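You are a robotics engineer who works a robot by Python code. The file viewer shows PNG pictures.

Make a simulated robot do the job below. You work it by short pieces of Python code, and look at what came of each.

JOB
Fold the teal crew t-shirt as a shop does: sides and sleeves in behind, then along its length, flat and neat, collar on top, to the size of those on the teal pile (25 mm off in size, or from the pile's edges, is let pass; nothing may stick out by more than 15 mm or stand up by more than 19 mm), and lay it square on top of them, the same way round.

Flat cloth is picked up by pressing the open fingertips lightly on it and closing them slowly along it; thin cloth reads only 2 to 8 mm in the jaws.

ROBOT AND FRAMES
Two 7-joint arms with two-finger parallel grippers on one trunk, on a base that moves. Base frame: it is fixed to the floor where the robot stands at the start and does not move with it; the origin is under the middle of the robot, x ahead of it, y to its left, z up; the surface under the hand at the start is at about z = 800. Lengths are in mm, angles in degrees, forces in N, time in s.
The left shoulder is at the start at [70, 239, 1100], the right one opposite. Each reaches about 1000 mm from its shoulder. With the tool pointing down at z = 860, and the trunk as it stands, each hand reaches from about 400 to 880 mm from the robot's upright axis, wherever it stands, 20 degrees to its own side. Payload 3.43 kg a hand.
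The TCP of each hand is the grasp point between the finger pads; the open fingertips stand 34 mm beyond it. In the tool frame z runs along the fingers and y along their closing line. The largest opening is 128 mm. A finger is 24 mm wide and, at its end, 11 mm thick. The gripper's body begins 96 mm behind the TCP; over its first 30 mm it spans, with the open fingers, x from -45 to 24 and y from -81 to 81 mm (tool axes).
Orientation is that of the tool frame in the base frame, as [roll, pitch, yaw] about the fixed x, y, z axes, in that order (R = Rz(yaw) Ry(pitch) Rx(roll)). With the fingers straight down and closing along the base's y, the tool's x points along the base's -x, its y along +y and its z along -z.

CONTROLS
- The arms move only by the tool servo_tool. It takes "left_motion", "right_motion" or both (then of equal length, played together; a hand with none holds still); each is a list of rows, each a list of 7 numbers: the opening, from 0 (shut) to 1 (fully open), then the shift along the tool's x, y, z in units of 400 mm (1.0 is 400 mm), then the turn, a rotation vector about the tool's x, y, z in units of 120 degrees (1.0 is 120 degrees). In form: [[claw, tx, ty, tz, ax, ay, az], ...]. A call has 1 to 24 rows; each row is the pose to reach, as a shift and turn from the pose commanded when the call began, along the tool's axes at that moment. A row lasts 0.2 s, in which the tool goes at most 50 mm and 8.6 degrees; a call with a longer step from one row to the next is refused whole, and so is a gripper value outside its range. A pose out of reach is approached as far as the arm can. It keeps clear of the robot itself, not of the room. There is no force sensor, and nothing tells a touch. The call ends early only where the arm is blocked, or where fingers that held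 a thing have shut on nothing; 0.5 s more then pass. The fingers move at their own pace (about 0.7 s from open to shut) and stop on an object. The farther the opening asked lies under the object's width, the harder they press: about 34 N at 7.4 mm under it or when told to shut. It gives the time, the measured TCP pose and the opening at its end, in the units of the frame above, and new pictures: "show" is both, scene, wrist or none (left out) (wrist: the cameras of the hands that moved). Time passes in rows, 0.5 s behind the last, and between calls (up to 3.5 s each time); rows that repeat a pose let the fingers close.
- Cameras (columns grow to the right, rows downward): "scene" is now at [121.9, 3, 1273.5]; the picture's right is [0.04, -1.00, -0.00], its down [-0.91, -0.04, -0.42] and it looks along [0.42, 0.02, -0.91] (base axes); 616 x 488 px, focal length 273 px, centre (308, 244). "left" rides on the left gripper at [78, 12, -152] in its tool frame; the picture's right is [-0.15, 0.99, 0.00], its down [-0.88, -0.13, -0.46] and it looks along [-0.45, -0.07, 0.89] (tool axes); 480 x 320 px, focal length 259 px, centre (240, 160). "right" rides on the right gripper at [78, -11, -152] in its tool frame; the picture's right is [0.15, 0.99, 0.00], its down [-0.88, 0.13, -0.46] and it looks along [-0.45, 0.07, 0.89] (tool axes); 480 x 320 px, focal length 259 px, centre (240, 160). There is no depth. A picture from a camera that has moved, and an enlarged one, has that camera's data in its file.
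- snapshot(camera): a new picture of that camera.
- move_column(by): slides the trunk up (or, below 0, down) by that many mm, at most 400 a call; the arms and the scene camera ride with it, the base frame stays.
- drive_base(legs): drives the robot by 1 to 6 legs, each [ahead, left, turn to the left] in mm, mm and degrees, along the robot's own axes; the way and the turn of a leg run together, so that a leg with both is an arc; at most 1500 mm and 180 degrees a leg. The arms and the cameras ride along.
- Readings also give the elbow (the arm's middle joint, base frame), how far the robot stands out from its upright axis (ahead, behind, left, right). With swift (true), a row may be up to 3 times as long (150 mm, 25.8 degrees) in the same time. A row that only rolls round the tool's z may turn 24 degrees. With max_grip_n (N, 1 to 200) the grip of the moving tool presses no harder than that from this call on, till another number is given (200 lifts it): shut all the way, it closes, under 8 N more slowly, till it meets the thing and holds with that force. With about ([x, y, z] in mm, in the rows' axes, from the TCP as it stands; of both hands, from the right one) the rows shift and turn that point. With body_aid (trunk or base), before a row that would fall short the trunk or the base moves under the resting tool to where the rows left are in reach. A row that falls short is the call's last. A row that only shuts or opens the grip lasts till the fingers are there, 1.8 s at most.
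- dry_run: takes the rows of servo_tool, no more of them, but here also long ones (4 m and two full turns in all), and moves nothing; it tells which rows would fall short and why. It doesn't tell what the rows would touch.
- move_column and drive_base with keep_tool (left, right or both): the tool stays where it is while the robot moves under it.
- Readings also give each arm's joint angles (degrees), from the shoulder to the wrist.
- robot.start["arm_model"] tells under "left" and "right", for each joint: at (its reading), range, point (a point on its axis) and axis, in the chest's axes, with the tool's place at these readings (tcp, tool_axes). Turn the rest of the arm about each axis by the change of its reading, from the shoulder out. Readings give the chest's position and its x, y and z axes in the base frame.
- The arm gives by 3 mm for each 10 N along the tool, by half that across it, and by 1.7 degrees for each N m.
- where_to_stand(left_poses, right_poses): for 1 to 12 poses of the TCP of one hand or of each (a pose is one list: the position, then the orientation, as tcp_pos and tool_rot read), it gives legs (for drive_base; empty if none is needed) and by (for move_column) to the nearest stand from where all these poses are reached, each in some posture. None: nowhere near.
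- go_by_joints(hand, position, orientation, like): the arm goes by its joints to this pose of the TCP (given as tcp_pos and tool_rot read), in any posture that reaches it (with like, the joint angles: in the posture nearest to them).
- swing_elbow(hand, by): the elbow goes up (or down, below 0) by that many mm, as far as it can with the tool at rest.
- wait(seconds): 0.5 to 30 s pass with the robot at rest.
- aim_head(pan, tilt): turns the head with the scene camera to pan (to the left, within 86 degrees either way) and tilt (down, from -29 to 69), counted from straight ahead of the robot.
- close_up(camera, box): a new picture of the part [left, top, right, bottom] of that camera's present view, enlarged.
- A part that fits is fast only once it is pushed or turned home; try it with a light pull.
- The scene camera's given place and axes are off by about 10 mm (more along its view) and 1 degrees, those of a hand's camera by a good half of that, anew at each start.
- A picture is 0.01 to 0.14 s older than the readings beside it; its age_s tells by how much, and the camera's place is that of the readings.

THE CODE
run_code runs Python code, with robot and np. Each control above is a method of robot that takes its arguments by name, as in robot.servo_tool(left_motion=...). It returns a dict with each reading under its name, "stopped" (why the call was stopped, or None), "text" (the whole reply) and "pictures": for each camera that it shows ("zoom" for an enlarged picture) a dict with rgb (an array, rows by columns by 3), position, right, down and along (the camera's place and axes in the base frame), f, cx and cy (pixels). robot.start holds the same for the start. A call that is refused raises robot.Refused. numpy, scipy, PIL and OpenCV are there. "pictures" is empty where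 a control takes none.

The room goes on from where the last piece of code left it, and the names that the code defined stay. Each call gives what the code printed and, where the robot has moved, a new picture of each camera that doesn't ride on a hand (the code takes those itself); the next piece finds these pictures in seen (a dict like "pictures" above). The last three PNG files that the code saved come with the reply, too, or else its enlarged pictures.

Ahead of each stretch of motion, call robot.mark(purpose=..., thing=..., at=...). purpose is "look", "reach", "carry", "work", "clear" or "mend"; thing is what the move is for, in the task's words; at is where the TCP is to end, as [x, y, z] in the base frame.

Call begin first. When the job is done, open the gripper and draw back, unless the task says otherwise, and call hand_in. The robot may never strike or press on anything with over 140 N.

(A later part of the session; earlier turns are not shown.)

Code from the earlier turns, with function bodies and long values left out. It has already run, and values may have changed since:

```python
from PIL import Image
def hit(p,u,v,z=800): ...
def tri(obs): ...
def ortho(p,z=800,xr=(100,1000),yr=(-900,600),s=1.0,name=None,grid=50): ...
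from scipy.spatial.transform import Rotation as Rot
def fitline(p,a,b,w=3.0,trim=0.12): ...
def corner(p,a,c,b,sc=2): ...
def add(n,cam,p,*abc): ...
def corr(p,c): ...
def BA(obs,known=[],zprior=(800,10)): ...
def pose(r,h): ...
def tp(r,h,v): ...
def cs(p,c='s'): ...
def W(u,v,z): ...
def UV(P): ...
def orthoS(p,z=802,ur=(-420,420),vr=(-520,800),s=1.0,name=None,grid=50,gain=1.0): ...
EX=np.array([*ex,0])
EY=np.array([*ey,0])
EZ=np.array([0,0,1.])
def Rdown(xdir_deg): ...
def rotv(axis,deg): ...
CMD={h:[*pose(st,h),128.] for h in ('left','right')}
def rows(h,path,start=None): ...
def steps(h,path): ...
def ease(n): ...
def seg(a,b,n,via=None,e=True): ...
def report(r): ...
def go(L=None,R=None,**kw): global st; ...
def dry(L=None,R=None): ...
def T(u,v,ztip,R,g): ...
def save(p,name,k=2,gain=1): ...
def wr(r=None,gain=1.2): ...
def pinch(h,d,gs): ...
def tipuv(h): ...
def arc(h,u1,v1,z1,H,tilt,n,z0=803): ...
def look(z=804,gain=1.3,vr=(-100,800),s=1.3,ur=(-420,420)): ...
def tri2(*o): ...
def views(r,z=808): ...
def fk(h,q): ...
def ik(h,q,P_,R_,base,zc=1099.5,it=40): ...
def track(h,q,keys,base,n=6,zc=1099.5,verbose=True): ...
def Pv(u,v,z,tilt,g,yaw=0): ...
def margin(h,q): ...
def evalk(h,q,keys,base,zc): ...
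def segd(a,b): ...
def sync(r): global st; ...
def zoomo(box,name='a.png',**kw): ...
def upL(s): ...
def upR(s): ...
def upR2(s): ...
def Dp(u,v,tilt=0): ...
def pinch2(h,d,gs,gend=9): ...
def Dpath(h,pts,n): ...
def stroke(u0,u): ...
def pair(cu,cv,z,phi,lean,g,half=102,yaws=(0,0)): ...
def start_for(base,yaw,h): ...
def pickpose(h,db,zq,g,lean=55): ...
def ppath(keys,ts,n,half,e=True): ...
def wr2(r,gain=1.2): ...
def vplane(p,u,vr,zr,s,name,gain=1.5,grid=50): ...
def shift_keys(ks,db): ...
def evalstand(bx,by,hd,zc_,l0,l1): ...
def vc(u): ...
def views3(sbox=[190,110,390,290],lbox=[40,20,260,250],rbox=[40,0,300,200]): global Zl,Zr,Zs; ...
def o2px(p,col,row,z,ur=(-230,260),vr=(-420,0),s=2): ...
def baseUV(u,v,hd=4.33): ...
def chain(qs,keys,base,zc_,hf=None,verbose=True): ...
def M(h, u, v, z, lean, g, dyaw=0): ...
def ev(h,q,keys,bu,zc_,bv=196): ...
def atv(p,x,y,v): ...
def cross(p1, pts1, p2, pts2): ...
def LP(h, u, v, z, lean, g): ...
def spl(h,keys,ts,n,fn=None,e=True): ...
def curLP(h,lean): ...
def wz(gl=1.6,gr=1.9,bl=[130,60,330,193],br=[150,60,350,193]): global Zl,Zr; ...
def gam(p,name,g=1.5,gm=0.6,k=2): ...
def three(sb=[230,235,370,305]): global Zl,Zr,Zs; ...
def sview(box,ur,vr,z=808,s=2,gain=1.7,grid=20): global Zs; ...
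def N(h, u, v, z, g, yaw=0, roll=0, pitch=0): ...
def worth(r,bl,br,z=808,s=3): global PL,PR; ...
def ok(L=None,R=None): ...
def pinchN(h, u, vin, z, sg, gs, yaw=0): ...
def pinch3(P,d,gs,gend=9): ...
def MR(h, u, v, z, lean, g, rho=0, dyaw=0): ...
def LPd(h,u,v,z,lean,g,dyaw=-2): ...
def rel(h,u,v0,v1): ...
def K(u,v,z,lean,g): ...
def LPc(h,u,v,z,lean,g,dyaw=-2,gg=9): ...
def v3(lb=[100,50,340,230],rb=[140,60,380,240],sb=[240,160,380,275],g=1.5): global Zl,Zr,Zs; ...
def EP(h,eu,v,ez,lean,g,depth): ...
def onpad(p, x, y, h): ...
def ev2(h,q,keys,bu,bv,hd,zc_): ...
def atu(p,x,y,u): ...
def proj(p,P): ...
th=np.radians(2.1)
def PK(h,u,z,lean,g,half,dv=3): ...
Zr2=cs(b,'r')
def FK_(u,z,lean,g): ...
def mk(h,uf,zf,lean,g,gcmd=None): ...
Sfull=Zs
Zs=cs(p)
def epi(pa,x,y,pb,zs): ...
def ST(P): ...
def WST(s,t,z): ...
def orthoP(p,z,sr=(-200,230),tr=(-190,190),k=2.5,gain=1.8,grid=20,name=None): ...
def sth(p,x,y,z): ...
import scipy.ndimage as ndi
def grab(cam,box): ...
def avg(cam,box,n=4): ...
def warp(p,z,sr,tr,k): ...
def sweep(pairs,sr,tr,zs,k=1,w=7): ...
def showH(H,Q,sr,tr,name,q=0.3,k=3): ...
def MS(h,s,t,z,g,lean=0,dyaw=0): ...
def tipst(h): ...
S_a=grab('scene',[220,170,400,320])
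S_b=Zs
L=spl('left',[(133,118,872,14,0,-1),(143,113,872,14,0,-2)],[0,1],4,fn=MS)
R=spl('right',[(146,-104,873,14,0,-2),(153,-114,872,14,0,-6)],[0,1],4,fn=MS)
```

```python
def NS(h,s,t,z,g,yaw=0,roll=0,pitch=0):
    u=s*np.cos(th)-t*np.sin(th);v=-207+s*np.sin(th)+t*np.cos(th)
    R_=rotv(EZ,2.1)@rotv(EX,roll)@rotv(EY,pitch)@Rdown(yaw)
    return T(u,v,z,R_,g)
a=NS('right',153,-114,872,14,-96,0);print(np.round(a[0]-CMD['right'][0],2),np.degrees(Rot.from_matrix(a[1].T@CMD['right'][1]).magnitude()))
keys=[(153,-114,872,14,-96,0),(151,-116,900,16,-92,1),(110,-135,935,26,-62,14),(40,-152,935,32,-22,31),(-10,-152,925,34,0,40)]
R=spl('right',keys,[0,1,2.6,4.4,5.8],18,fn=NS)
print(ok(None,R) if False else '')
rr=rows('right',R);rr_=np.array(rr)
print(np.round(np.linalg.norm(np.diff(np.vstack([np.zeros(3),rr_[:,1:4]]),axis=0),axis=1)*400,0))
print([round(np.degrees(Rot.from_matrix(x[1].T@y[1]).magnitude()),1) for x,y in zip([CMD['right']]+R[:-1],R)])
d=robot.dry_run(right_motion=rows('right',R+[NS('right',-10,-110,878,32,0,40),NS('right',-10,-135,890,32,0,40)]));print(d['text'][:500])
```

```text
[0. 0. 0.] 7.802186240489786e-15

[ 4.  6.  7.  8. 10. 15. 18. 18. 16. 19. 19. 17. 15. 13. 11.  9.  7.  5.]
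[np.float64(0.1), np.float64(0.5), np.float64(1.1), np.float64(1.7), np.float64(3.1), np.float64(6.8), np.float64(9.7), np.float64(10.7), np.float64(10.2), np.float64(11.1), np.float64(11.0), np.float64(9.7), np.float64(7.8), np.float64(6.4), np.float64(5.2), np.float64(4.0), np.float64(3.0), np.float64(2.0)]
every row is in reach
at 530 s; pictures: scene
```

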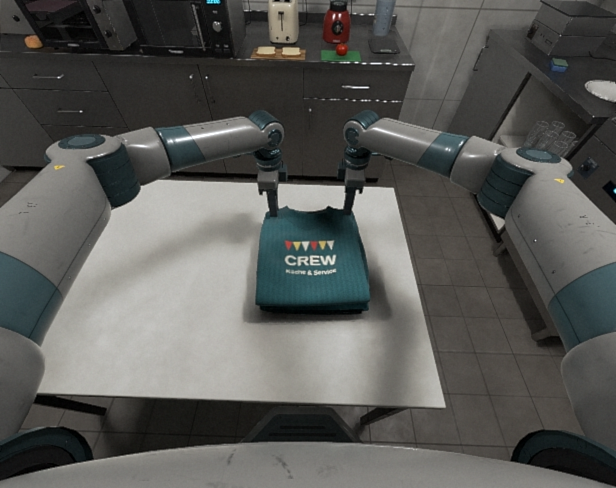

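```python
def resamp(h,keys,ts,fn,dmax=28,amax=7.8,n=None):
    P=[CMD[h]]+spl(h,keys,ts,400,fn=fn,e=False)
    c=[0]
    for x,y in zip(P[:-1],P[1:]):
        c.append(c[-1]+max(np.linalg.norm(x[0]-y[0])/dmax,np.degrees(Rot.from_matrix(x[1].T@y[1]).magnitude())/amax,1e-6))
    c=np.array(c);m=n or int(np.ceil(c[-1]))+1
    w=np.ones(m);w[0]=0.5;w[-1]=0.5;tg=np.cumsum(w)/w.sum()*c[-1]
    return [P[min(np.searchsorted(c,t-1e-9),len(P)-1)] for t in tg]
R=resamp('right',keys,[0,1,2.6,4.4,5.8],NS)
L=resamp('left',[(143,113,872,14,0,-2),(141,114,902,16,0,-2),(100,135,935,40,0,-1),(0,160,945,80,0,0)],[0,1,2.2,3.8],MS,n=len(R))
print(len(R),ok(L,R))
robot.mark(purpose='reach',thing='right edge of the teal crew t-shirt',at=list(map(float,R[-1][0])))
r=go(L,R)
v3(lb=[0,0,480,320],rb=[0,0,480,320],sb=[220,170,400,320],g=1.4)
S_c=Zs;Image.fromarray(np.hstack([orthoP(Sfull,875,k=2),orthoP(Zs,875,k=2)])).save('z.png')
```

```text
[(np.float64(14.2), np.float64(0.3)), (np.float64(24.1), np.float64(7.8))]
every row is in reach
15 True
left tip uvz [ -5.5 -46.7] 944.3 err [ 0.3  0.3 -0.7] ang 0.3 grip 80.7 J [84.1, 34.2, -92.1, 106.7, 83.4, -86.3, -16.7]
right tip uvz [  -4.4 -359.5] 925.2 err [-0.1 -0.2  0.3] ang 0.4 grip 32.9 J [60.3, 54.2, -71.2, 104.1, 102.2, -60.5, -141.7]
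t 534.6 stopped None base [-39.4, -586.0, 5.7] chest [-32.8, -582.9, 1281.5]
at 535 s; pictures: scene, a.png, b.png, z.png
```

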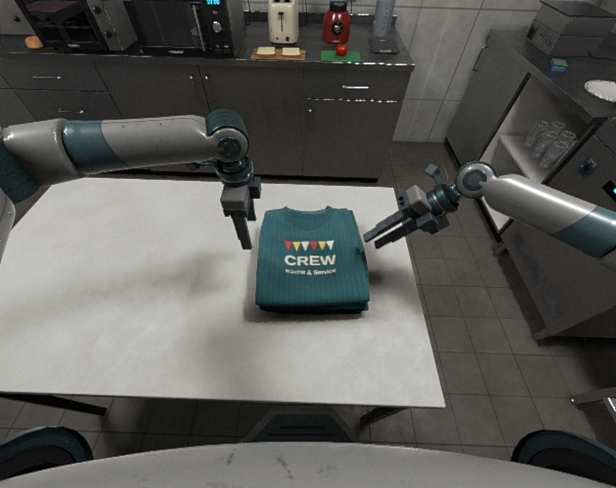

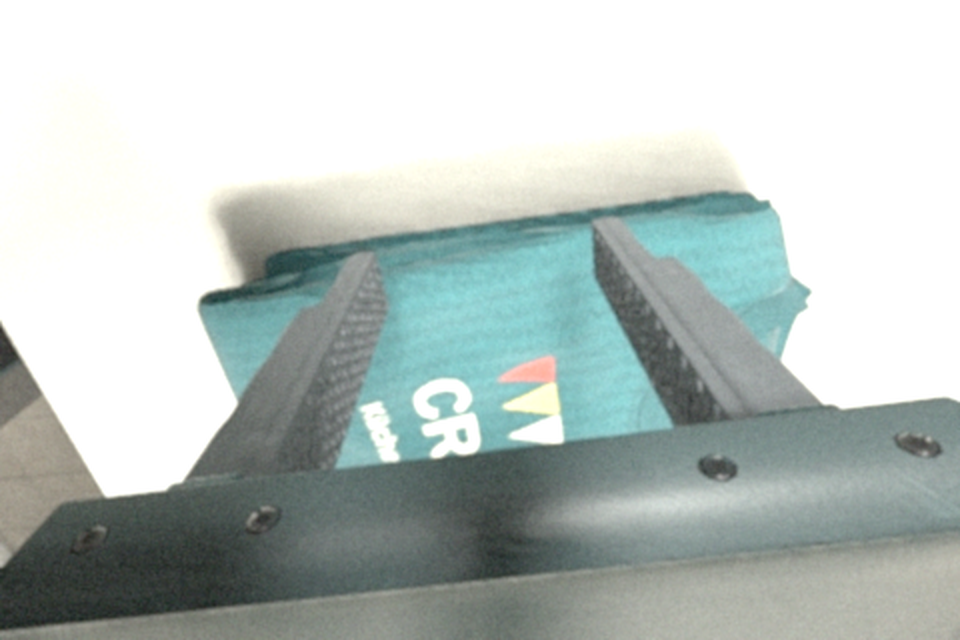

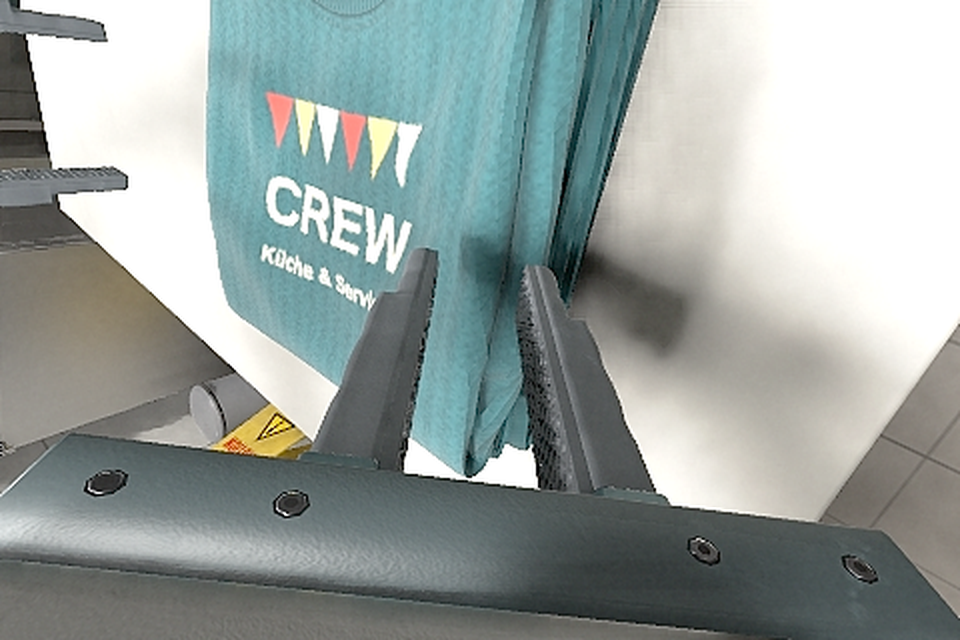

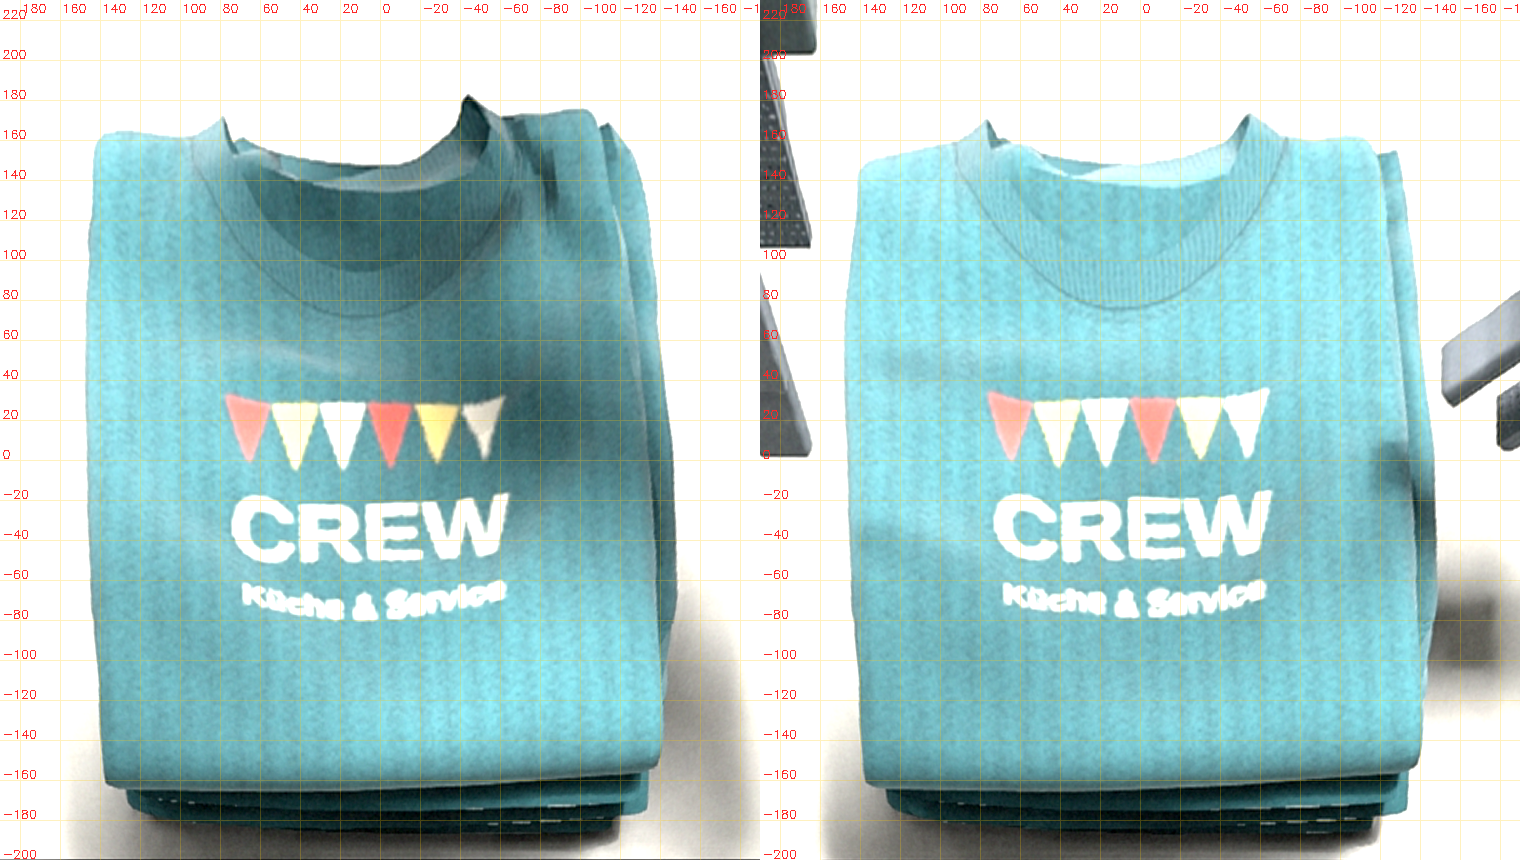

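```python
SA=avg('scene',[245,195,375,315]);LA_=avg('left',[90,80,420,260]);RA_=avg('right',[90,0,350,250])
H,Q=sweep([(SA,LA_),(SA,RA_),(LA_,RA_)],(-170,200),(-160,160),np.arange(856,906,1.))
showH(H,Q,(-170,200),(-160,160),'a.png')
b=grab('right',[190,60,350,250]);gam(b,'b.png',2.0,0.9);Zr=b
c=grab('left',[90,80,420,200]);gam(c,'c.png',1.5,1.0);Zl=c
```

```text
at 535 s; pictures: a.png, b.png, c.png
```

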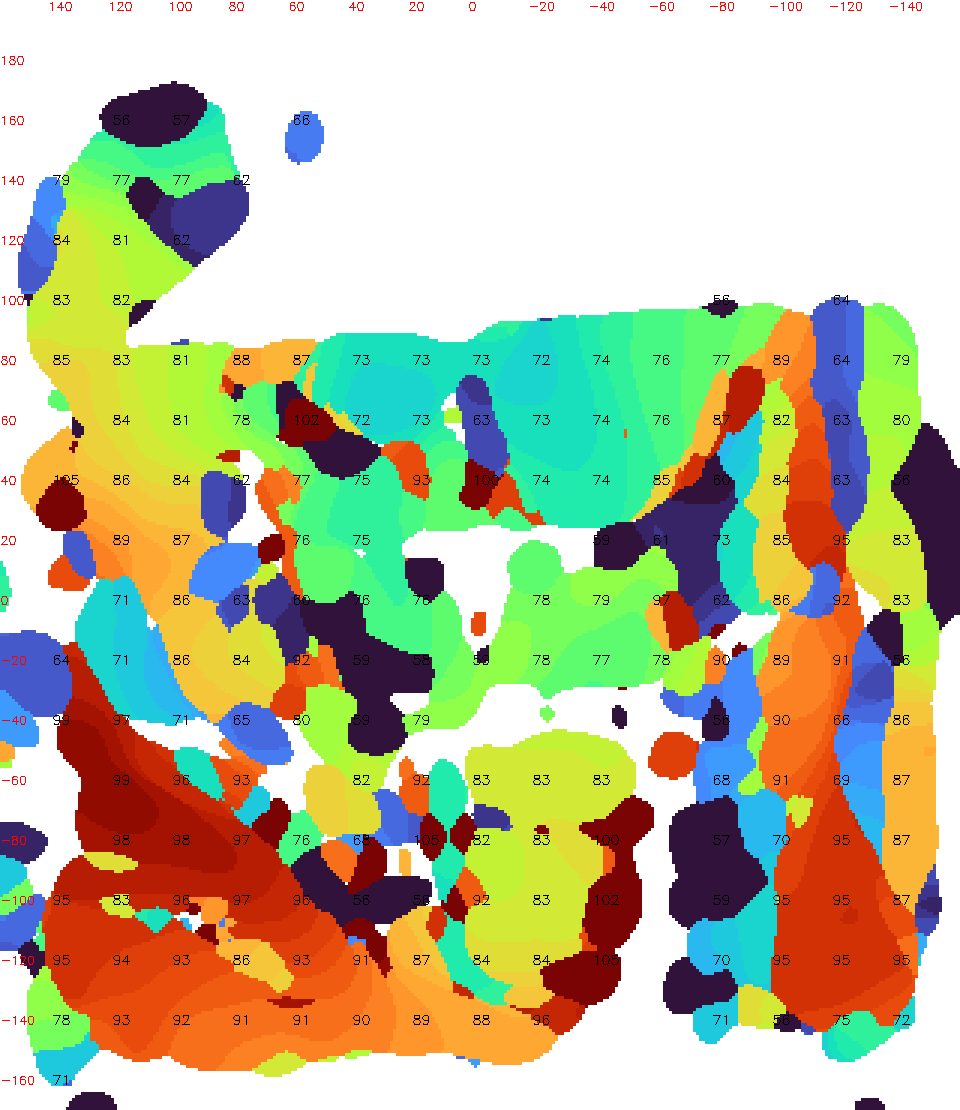

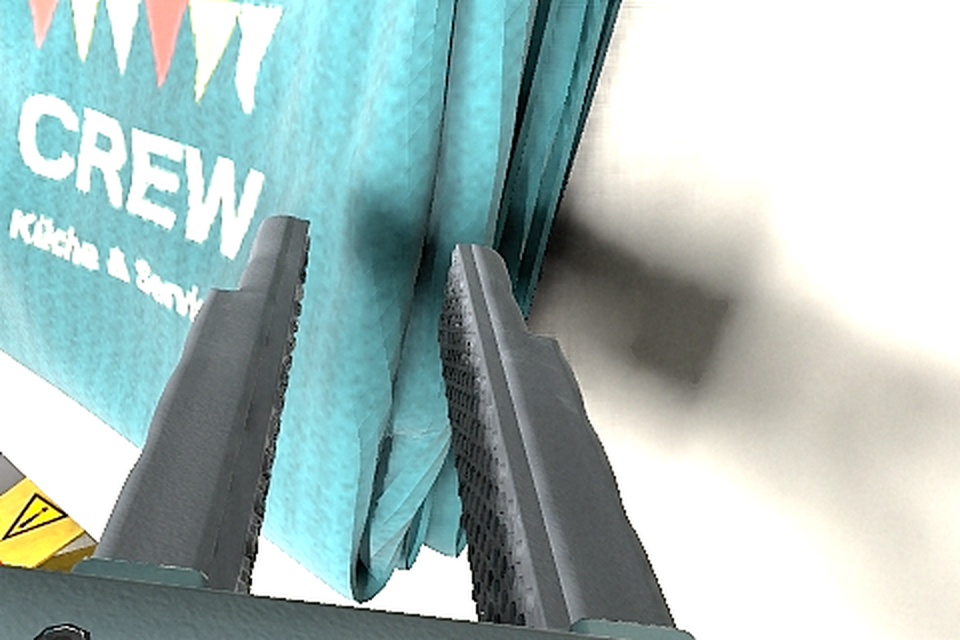

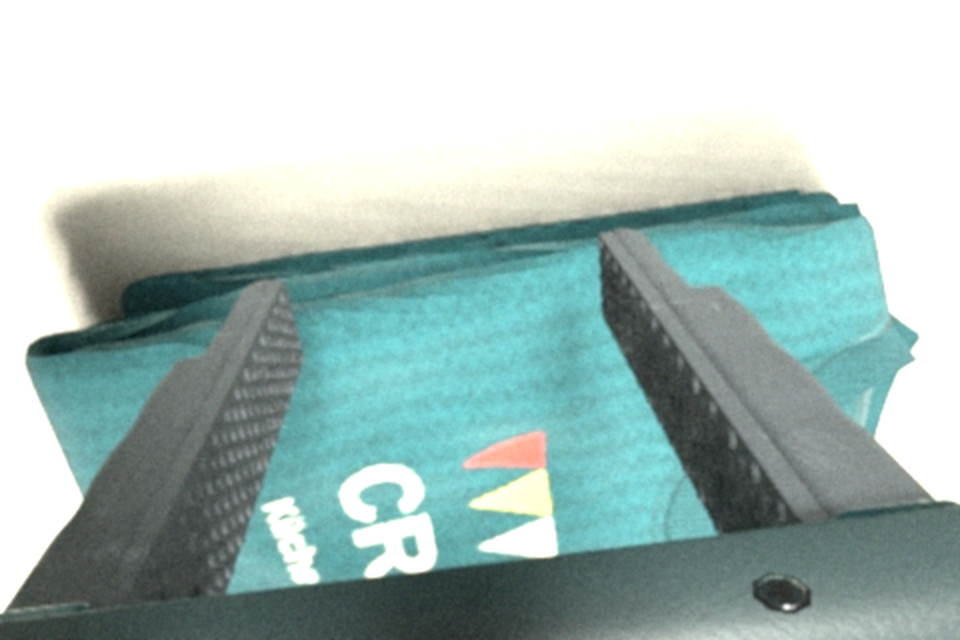

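```python
def tz(p,pts,s0):
    # the sheet of rays through an image polyline, cut by the plane s=s0: gives t(z)
    out=[]
    for z in (850,860,870,880,890,900):
        Q=np.array([ST(hit(p,x/2,y/2,z)) for x,y in pts]);o=np.argsort(Q[:,0]);Q=Q[o]
        out.append(round(float(np.interp(s0,Q[:,0],Q[:,1],left=np.nan,right=np.nan)),1))
    return out
for s0 in (-50,-10,30):
    print('s',s0,' z=850..900')
    print(' hem sil overhead',tz(Zr2,[(0,152),(200,150),(330,147),(450,152),(500,165),(570,180)],s0))
    print(' hem sil scene   ',tz(S_c,[(930,390),(945,470),(965,540),(985,600),(998,660),(998,720),(997,760)],s0))
    print(' hem sil oblique ',tz(Zr,[(535,0),(515,120),(500,220),(497,245)],s0))
    print(' hem crease obl  ',tz(Zr,[(527,0),(505,120),(490,220),(488,245)],s0))
    print(' slot oblique    ',tz(Zr,[(457,0),(440,150),(425,245),(412,320),(390,415)],s0))
    print(' top sil overhead',tz(Zr2,[(0,254),(350,251),(500,253),(680,258)],s0))
    print(' top sil scene   ',tz(S_c,[(900,380),(925,470),(950,560),(975,650),(990,740)],s0))
    print(' top band edge ob',tz(Zr,[(438,0),(420,150),(405,245),(385,330)],s0))
gam(S_c,'z.png',1.7,0.8)
```

```text
s -50  z=850..900
 hem sil overhead [-144.5, -147.2, -149.7, -152.2, -153.0, -154.0]
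 hem sil scene    [-155.9, -152.8, -149.7, -146.6, -143.5, -139.8]
 hem sil oblique  [nan, nan, nan, nan, nan, nan]
 hem crease obl   [nan, nan, nan, nan, nan, nan]
 slot oblique     [-114.1, -120.8, -127.4, -133.8, -140.2, -146.5]
 top sil overhead [-122.5, -126.1, -129.7, -133.1, -136.6, -140.0]
 top sil scene    [-147.0, -143.9, -140.5, -137.2, -133.9, -130.5]
 top band edge ob [-104.8, -111.6, -118.3, nan, nan, nan]
s -10  z=850..900
 hem sil overhead [-141.9, -144.9, -147.9, -150.9, -154.0, -156.5]
 hem sil scene    [-152.9, -149.1, -145.4, -141.7, -138.3, -134.8]
 hem sil oblique  [-138.8, -144.6, -150.5, nan, nan, nan]
 hem crease obl   [-135.3, -141.2, -147.4, -153.6, nan, nan]
 slot oblique     [-112.9, -119.7, -126.5, -133.3, -140.1, -146.9]
 top sil overhead [-121.5, -125.1, -128.8, -132.4, -136.1, -139.7]
 top sil scene    [-143.1, -139.7, -136.4, -133.1, -129.7, -126.4]
 top band edge ob [-105.1, -112.2, -119.3, -126.4, -133.5, -140.6]
s 30  z=850..900
 hem sil overhead [nan, -142.6, -145.6, -148.5, -151.4, -154.4]
 hem sil scene    [-148.0, -144.6, -141.1, -138.0, -135.2, -132.3]
 hem sil oblique  [-135.6, -141.4, -147.1, -152.9, -158.7, -164.5]
 hem crease obl   [-132.6, -138.4, -144.3, -150.2, -156.0, -161.9]
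 slot oblique     [-109.8, -116.8, -123.7, -130.7, -137.6, -144.6]
 top sil overhead [nan, nan, -127.8, -131.4, -135.1, -138.7]
 top sil scene    [-138.9, -135.6, -132.3, -128.9, -125.6, -122.2]
 top band edge ob [-102.6, -109.9, -117.1, -124.3, -131.6, -138.8]
at 535 s; pictures: z.png
```

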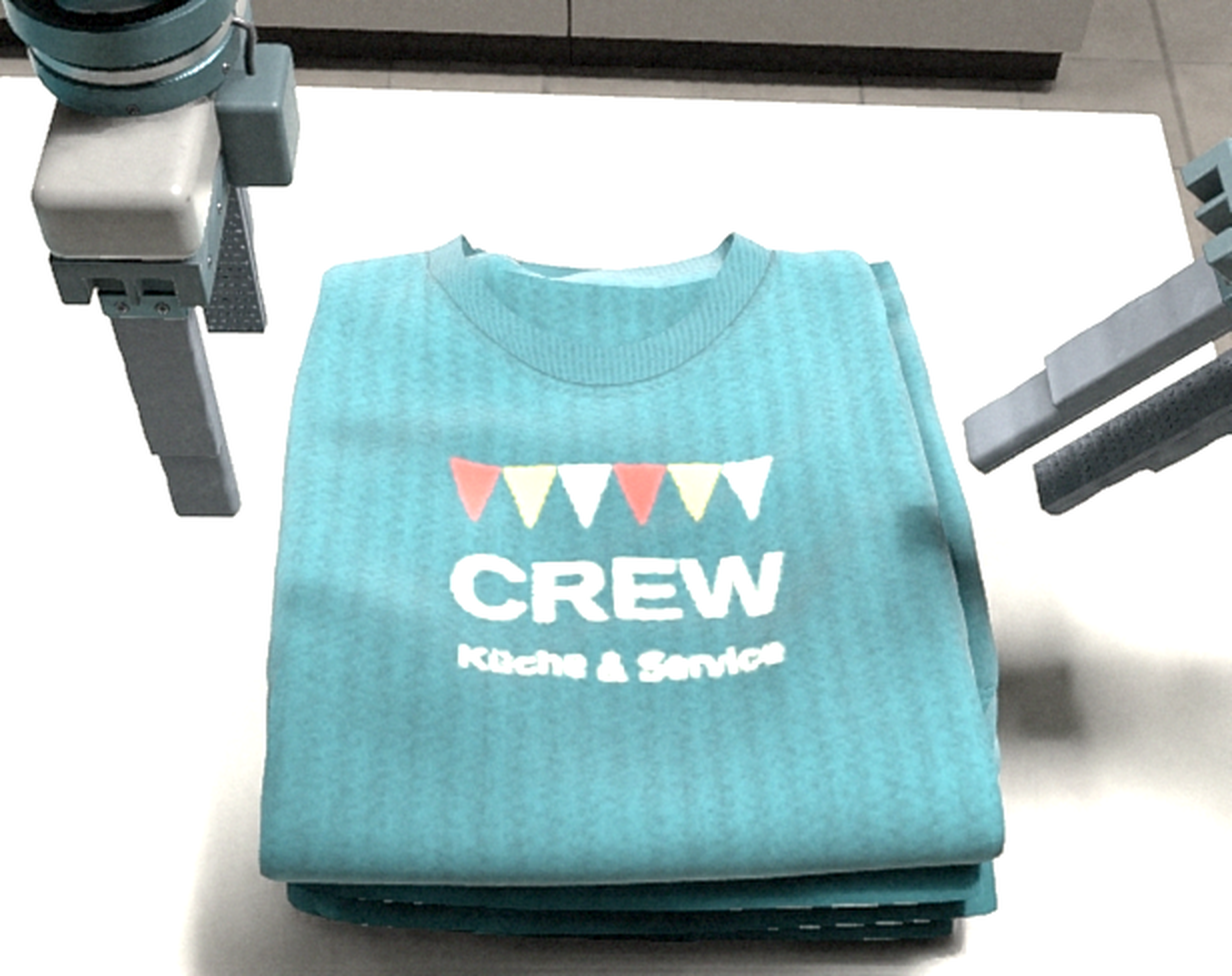

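```python
def LT(h,s,t,z,g,roll=40):
    # pose by the lower finger's inner tip
    a=np.radians(roll);return NS(h,s,t+g/2*np.cos(a),z+g/2*np.sin(a),g,0,roll)
k0=(-10,-152-17*np.cos(np.radians(40)),925-17*np.sin(np.radians(40)),34)
R=spl('right',[k0,(-35,-168,885,62),(-45,-160,869,70),(-45,-146,868,70)],[0,1,1.7,2.3],7,fn=LT,e=False)
R+=[LT('right',-45,-138,868,70),LT('right',-45,-133,868,70),LT('right',-45,-131,868,70)]
print(ok(None,R) if False else robot.dry_run(right_motion=rows('right',R))['text'])
robot.mark(purpose='work',thing='tuck in the right side of the teal crew t-shirt',at=list(map(float,R[-1][0])))
r=go(None,R)
Zs=grab('scene',[220,170,400,320]);Image.fromarray(np.hstack([orthoP(S_c,875,k=2),orthoP(Zs,875,k=2)])).save('z.png')
Zr=grab('right',[170,20,400,250]);gam(Zr,'b.png',2.0,0.9)
```

```text
every row is in reach
left tip uvz [ -5.3 -46.6] 944.4 err [ 0.5  0.4 -0.6] ang 0.3 grip 80.7 J [84.1, 34.2, -92.1, 106.6, 83.4, -86.2, -16.8]
right tip uvz [ -40.6 -313.1] 890.3 err [ 0.6 -0.3 -0.2] ang 0.1 grip 69.9 J [57.3, 51.7, -74.5, 109.5, 94.3, -55.0, -134.3]
t 536.9 stopped None base [-39.4, -586.1, 5.7] chest [-32.8, -582.7, 1282.0]
at 537 s; pictures: scene, z.png, b.png
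```

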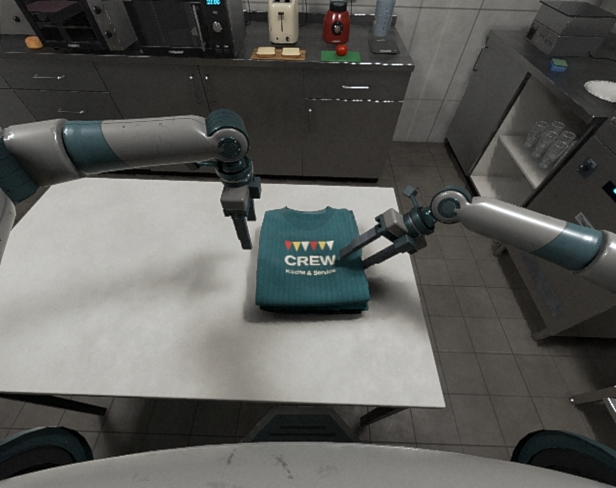

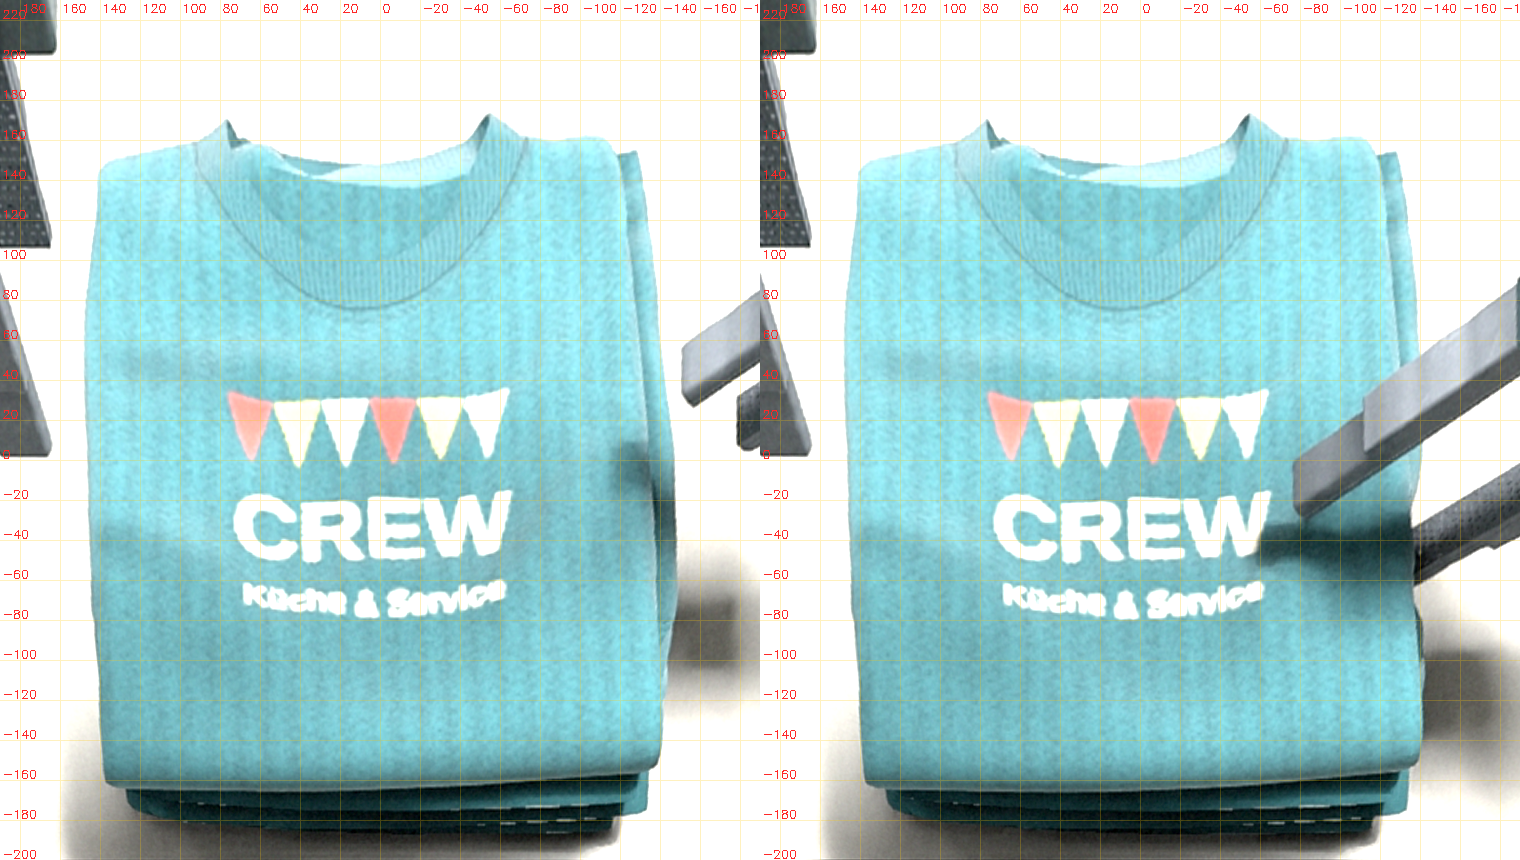

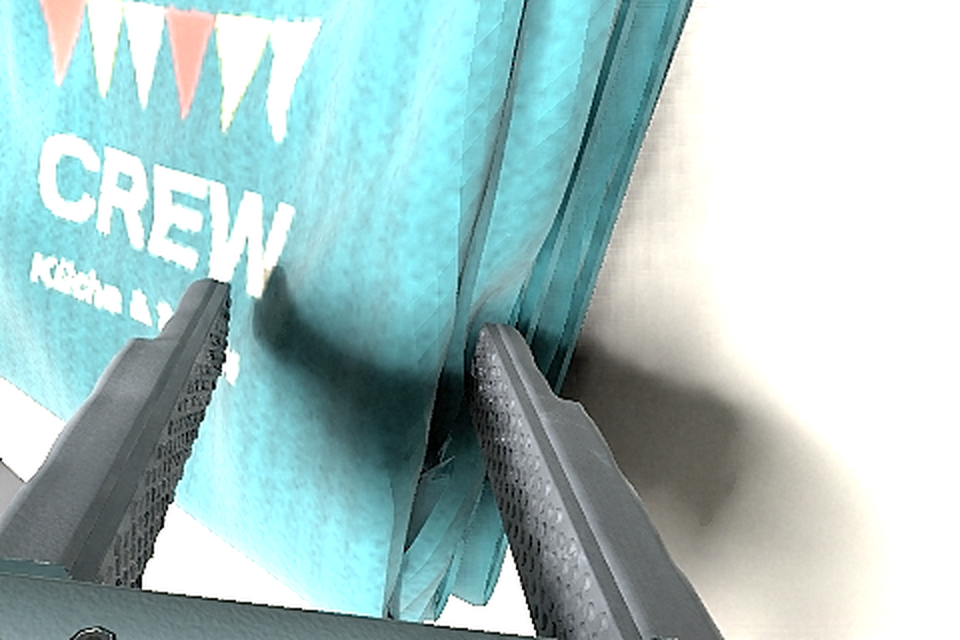

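```python
R=spl('right',[(-45,-131,868,70),(-45,-150,869,70),(-25,-165,869,70),(12,-162,866,70)],[0,1,1.7,2.6],6,fn=LT,e=False)
robot.mark(purpose='work',thing='tuck in the right side of the teal crew t-shirt',at=list(map(float,R[-1][0])))
r=go(None,R)
Zs=grab('scene',[220,170,400,320]);Image.fromarray(np.hstack([orthoP(S_c,875,k=2),orthoP(Zs,875,k=2)])).save('z.png')
Zr=grab('right',[170,20,400,250]);gam(Zr,'b.png',2.0,0.9)
def outline(p,z,ss):
    k=4;im=orthoP(p,z,sr=(-200,230),tr=(-190,190),k=k,gain=1.0,grid=1000).astype(float)
    teal=(im[...,1]-im[...,0])>0.18*im[...,1]+4
    out=[]
    for s in ss:
        row=teal[int((230-s)*k)-3:int((230-s)*k)+4].mean(0)>0.5
        row[:20*k]=False;i=np.where(row)[0]
        out.append((s,round(190-i[0]/k,1),round(190-(i[-1]+1)/k,1)))
    return out
ss=[-140,-120,-100,-80,-70,-60,-50,-40,-30,-20,-10,0,20,40,60,80,100,120,140]
for a,b in zip(outline(S_c,868,ss),outline(Zs,868,ss)): print(a,b)
```

```text
left tip uvz [ -5.5 -46.7] 944.5 err [ 0.3  0.3 -0.5] ang 0.3 grip 80.7 J [84.1, 34.2, -92.1, 106.7, 83.4, -86.3, -16.7]
right tip uvz [  16.9 -341.5] 888.5 err [ 0.1  0.2 -0. ] ang 0.2 grip 69.9 J [59.0, 49.5, -72.8, 97.5, 101.4, -59.2, -145.1]
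t 538.9 stopped None base [-39.4, -586.0, 5.7] chest [-32.8, -582.8, 1281.6]
(-140, np.float64(140.0), np.float64(-142.2)) (-140, np.float64(140.0), np.float64(-142.2))
(-120, np.float64(141.0), np.float64(-142.8)) (-120, np.float64(141.2), np.float64(-142.5))
(-100, np.float64(141.5), np.float64(-144.2)) (-100, np.float64(141.8), np.float64(-143.5))
(-80, np.float64(143.0), np.float64(-147.0)) (-80, np.float64(143.0), np.float64(-144.5))
(-70, np.float64(144.2), np.float64(-149.0)) (-70, np.float64(144.2), np.float64(-142.2))
(-60, np.float64(144.8), np.float64(-149.8)) (-60, np.float64(144.8), np.float64(-141.5))
(-50, np.float64(145.0), np.float64(-148.8)) (-50, np.float64(145.2), np.float64(-142.8))
(-40, np.float64(145.2), np.float64(-149.0)) (-40, np.float64(145.2), np.float64(-142.0))
(-30, np.float64(145.5), np.float64(-149.2)) (-30, np.float64(145.8), np.float64(-140.8))
(-20, np.float64(146.5), np.float64(-147.8)) (-20, np.float64(146.5), np.float64(-140.5))
(-10, np.float64(146.2), np.float64(-148.2)) (-10, np.float64(146.2), np.float64(-141.2))
(0, np.float64(146.8), np.float64(-148.5)) (0, np.float64(146.8), np.float64(-144.2))
(20, np.float64(147.5), np.float64(-147.2)) (20, np.float64(147.2), np.float64(-144.8))
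(40, np.float64(148.2), np.float64(-144.5)) (40, np.float64(148.0), np.float64(-143.5))
(60, np.float64(148.5), np.float64(-141.8)) (60, np.float64(148.8), np.float64(-110.8))
(80, np.float64(148.0), np.float64(-140.2)) (80, np.float64(148.0), np.float64(-130.2))
(100, np.float64(146.2), np.float64(-138.2)) (100, np.float64(146.2), np.float64(-138.5))
(120, np.float64(143.5), np.float64(-135.8)) (120, np.float64(143.5), np.float64(-135.2))
(140, np.float64(142.2), np.float64(-133.8)) (140, np.float64(142.2), np.float64(-133.8))
at 539 s; pictures: scene, z.png, b.png
```

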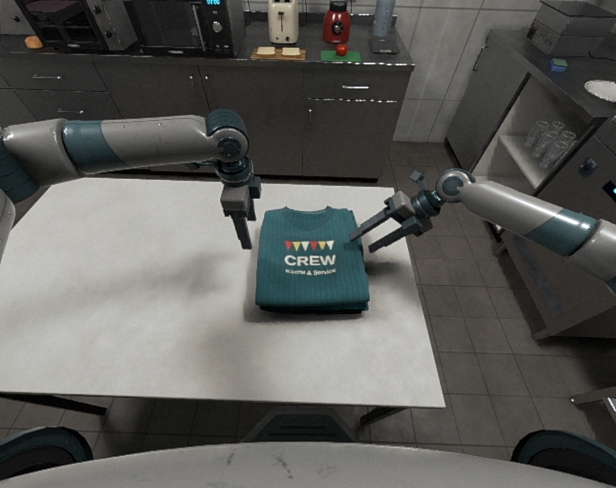

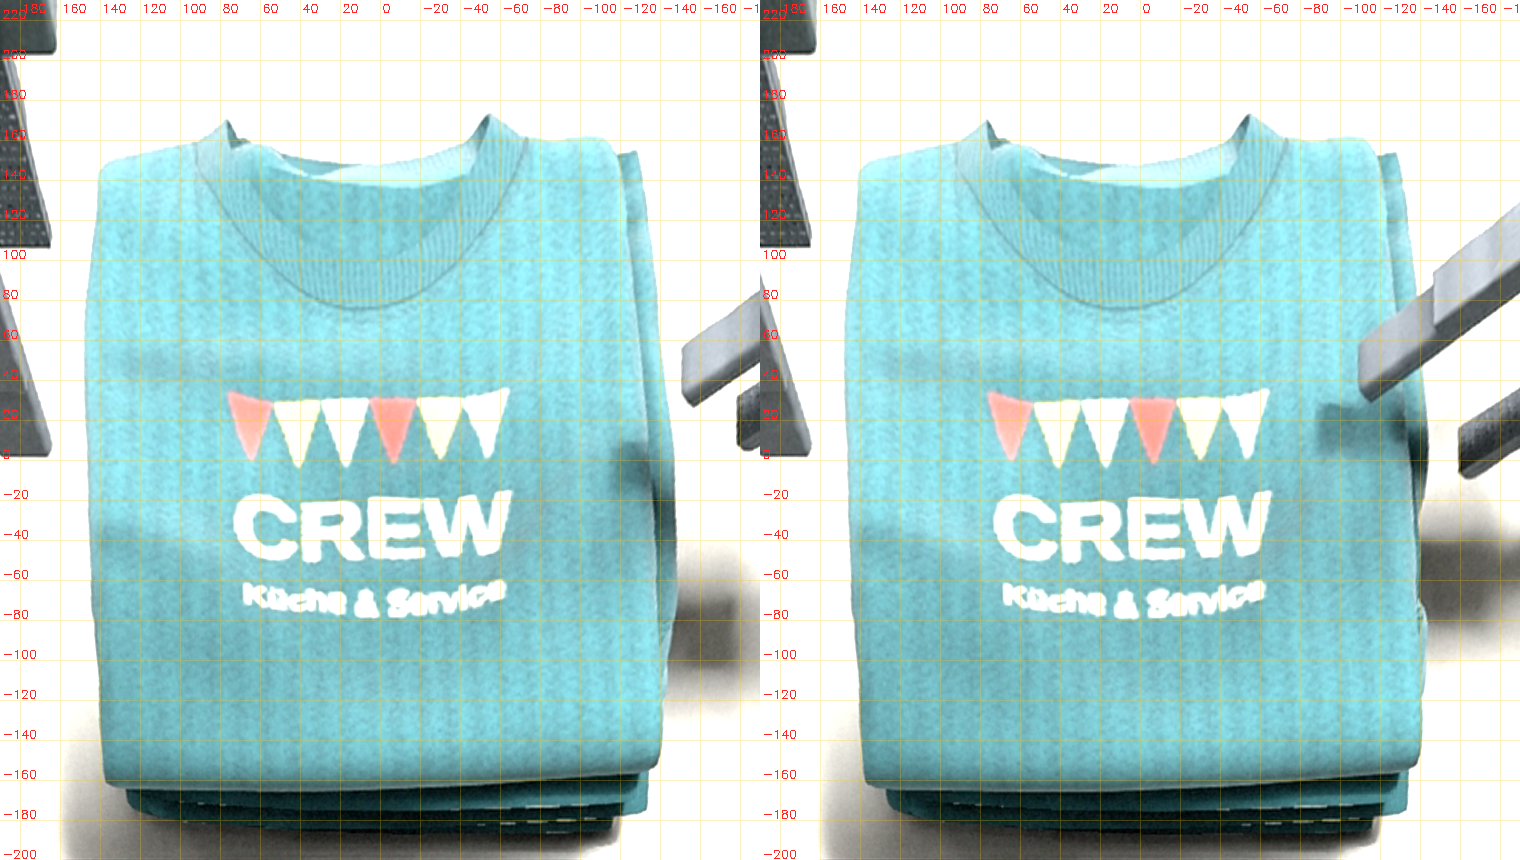

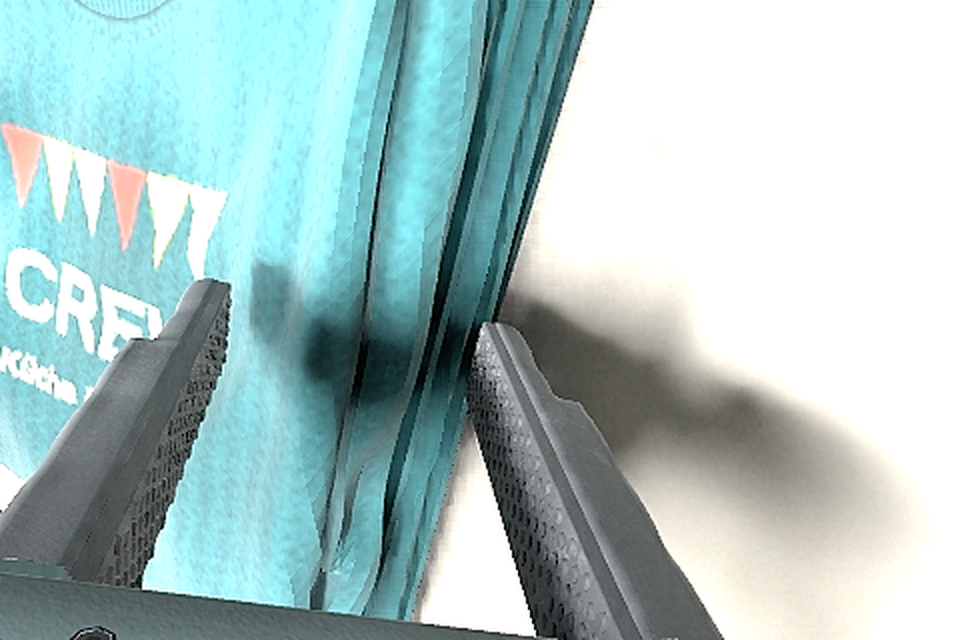

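```python
S_d=Zs
pts=[(18,-154,866),(20,-143,866),(20,-134,866),(20,-128,866),(20,-126,866),(20,-134,866),(22,-150,867),(48,-158,867),(74,-151,866),(78,-140,865.5),(78,-131,865.5),(78,-124,865.5),(78,-122,865.5),(78,-131,866),(78,-148,868),(70,-164,878),(50,-172,896)]
R=[LT('right',s,t,z,70) for s,t,z in pts]
print(robot.dry_run(right_motion=rows('right',R))['text'])
robot.mark(purpose='work',thing='tuck in the right side of the teal crew t-shirt',at=list(map(float,R[-1][0])))
r=go(None,R)
Zs=grab('scene',[220,170,400,320]);Image.fromarray(np.hstack([orthoP(S_c,875,k=2),orthoP(Zs,875,k=2)])).save('z.png')
Zr=grab('right',[120,0,400,250]);gam(Zr,'b.png',1.8,0.9)
for a,b in zip(outline(S_c,868,ss),outline(Zs,868,ss)): print([float(x) for x in a],[float(x) for x in b])
```

```text
every row is in reach
left tip uvz [ -4.9 -46.4] 944.2 err [ 0.8  0.7 -0.8] ang 0.2 grip 80.7 J [84.1, 34.2, -92.1, 106.6, 83.4, -86.2, -16.8]
right tip uvz [  56.1 -349.7] 917.8 err [ 0.7  0.6 -0.7] ang 0.1 grip 69.9 J [62.3, 47.2, -70.7, 91.1, 104.3, -64.2, -147.8]
t 542.9 stopped None base [-39.4, -586.0, 5.7] chest [-32.4, -582.6, 1281.6]
[-140.0, 140.0, -142.2] [-140.0, 140.8, -141.2]
[-120.0, 141.0, -142.8] [-120.0, 141.8, -142.0]
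[-100.0, 141.5, -144.2] [-100.0, 142.8, -142.8]
[-80.0, 143.0, -147.0] [-80.0, 144.0, -143.2]
[-70.0, 144.2, -149.0] [-70.0, 145.5, -141.8]
[-60.0, 144.8, -149.8] [-60.0, 145.8, -139.0]
[-50.0, 145.0, -148.8] [-50.0, 146.5, -139.8]
[-40.0, 145.2, -149.0] [-40.0, 146.5, -140.0]
[-30.0, 145.5, -149.2] [-30.0, 147.0, -139.5]
[-20.0, 146.5, -147.8] [-20.0, 147.8, -138.5]
[-10.0, 146.2, -148.2] [-10.0, 148.0, -139.8]
[0.0, 146.8, -148.5] [0.0, 148.0, -139.5]
[20.0, 147.5, -147.2] [20.0, 149.2, -136.8]
[40.0, 148.2, -144.5] [40.0, 149.8, -134.8]
[60.0, 148.5, -141.8] [60.0, 150.2, -133.2]
[80.0, 148.0, -140.2] [80.0, 150.0, -133.2]
[100.0, 146.2, -138.2] [100.0, 148.2, -132.8]
[120.0, 143.5, -135.8] [120.0, 145.8, -127.8]
[140.0, 142.2, -133.8] [140.0, 144.5, -129.8]
at 543 s; pictures: scene, z.png, b.png
```

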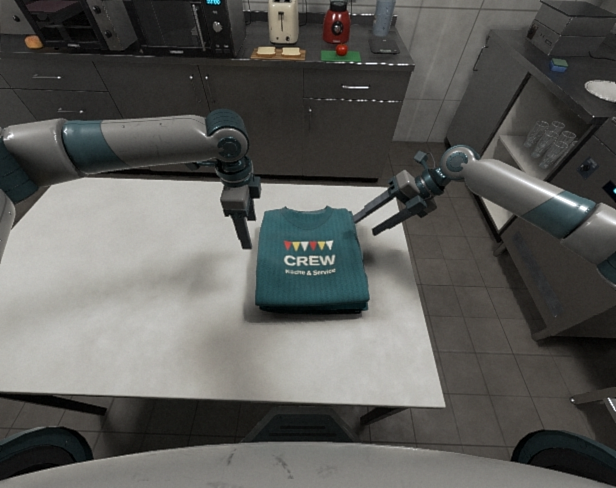

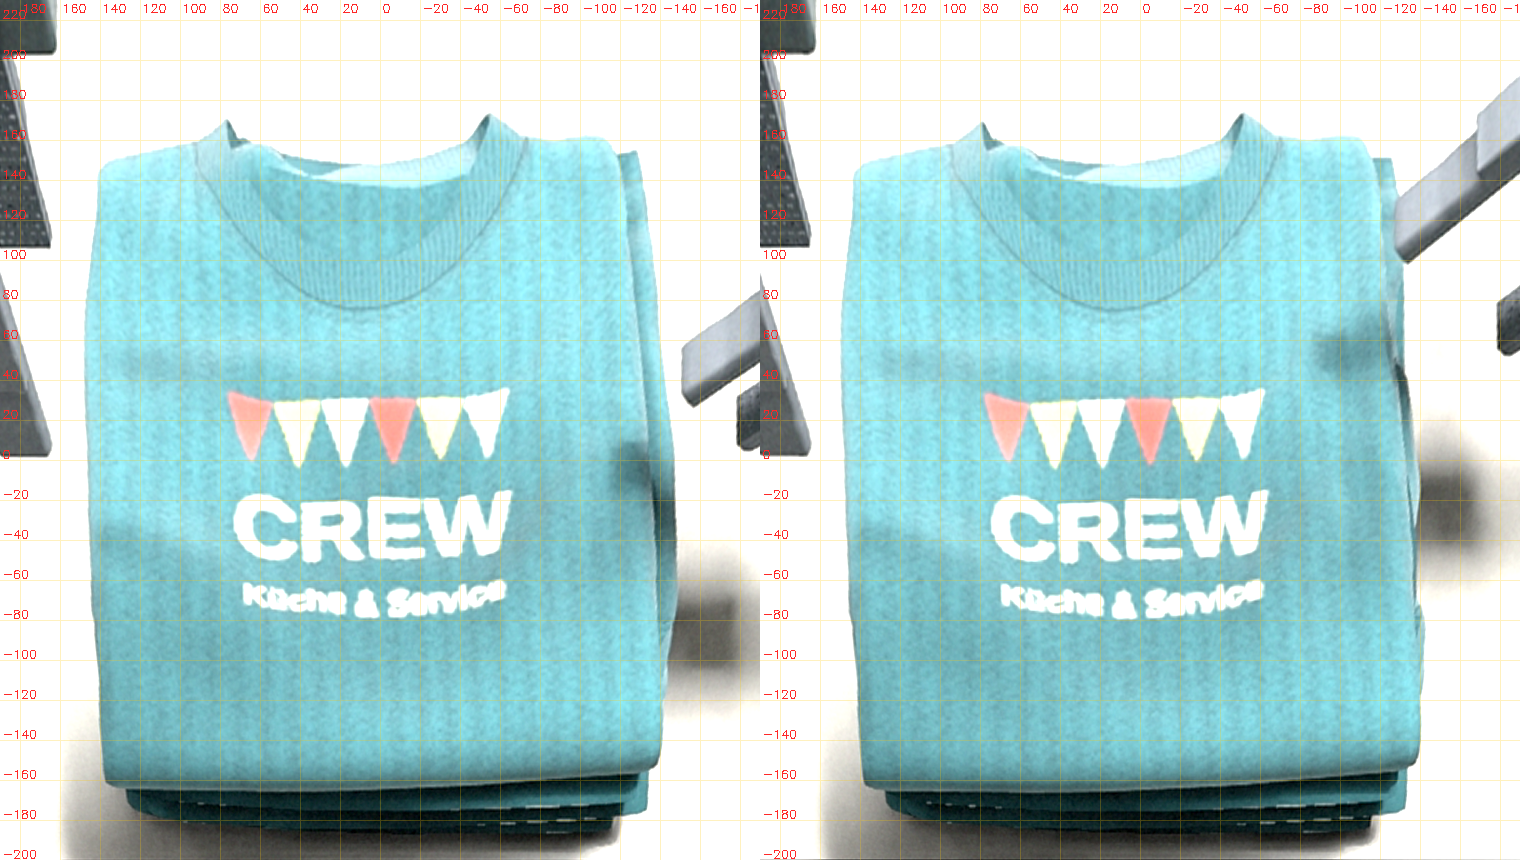

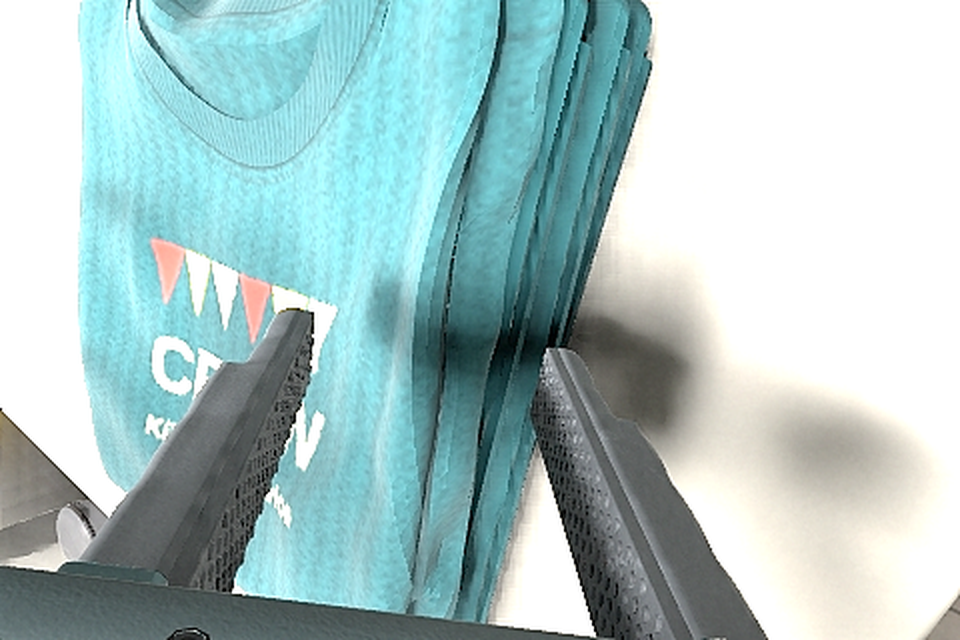

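```python
SA=avg('scene',[245,195,375,315]);LA_=avg('left',[90,80,420,260]);RA_=avg('right',[130,0,340,260])
def sweep2(pairs,sr,tr,zs,prior=None,sig=12,k=1,w=7):
    out=[]
    for z in zs:
        tot=0;wt=0
        for a,b in pairs:
            A,ma=warp(a,z,sr,tr,k);B,mb=warp(b,z,sr,tr,k)
            m=((ndi.minimum_filter(ma,3)>0.9)&(ndi.minimum_filter(mb,3)>0.9)).astype(np.float32)
            def hp(X):
                G=lambda Y,s: ndi.gaussian_filter(Y*m,s)/(ndi.gaussian_filter(m,s)+1e-4)
                return (G(X,0.9*k)-G(X,4*k))*m
            A=np.tanh(hp(A)/0.02);B=np.tanh(hp(B)/0.02);G=lambda X: ndi.gaussian_filter(X,w*k)
            n=G(A*B)/np.sqrt(G(A*A)*G(B*B)+1e-6);ww=G(m)
            tot=tot+n*ww;wt=wt+ww
        out.append(tot/(wt+0.15))
    C_=np.array(out)[:,::4,::4];cost=1-C_;agg=np.zeros_like(cost)
    nz=len(zs);D=np.abs(np.arange(nz)[:,None]-np.arange(nz)[None]);Pn=np.minimum(0.02*D**1.6,1.5)
    for ax in (1,2):
        for rev in (0,1):
            c=np.moveaxis(cost,ax,0);c=c[::-1] if rev else c
            Lr=np.zeros_like(c);Lr[0]=c[0]
            for i in range(1,len(c)):
                m=(Lr[i-1][None]+Pn[:,:,None]).min(1);Lr[i]=c[i]+m-m.min(0)
            Lr=Lr[::-1] if rev else Lr;agg+=np.moveaxis(Lr,0,ax)
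    i=agg.argmin(0);H=np.array(zs)[i];Q=np.take_along_axis(C_,i[None],0)[0]
    return np.kron(H,np.ones((4,4))),np.kron(Q,np.ones((4,4)))
H,Q=sweep2([(SA,LA_),(SA,RA_),(LA_,RA_)],(-168,200),(-160,160),np.arange(860,908,1.),w=5)
showH(H,Q,(-168,200),(-160,160),'a.png',q=0.2)
Zr=grab('right',[230,0,330,120]);gam(Zr,'b.png',1.7,0.9)
Zr_b=grab('right',[210,100,320,260]);gam(Zr_b,'c.png',1.7,0.9)
```

```text
at 543 s; pictures: a.png, b.png, c.png
```

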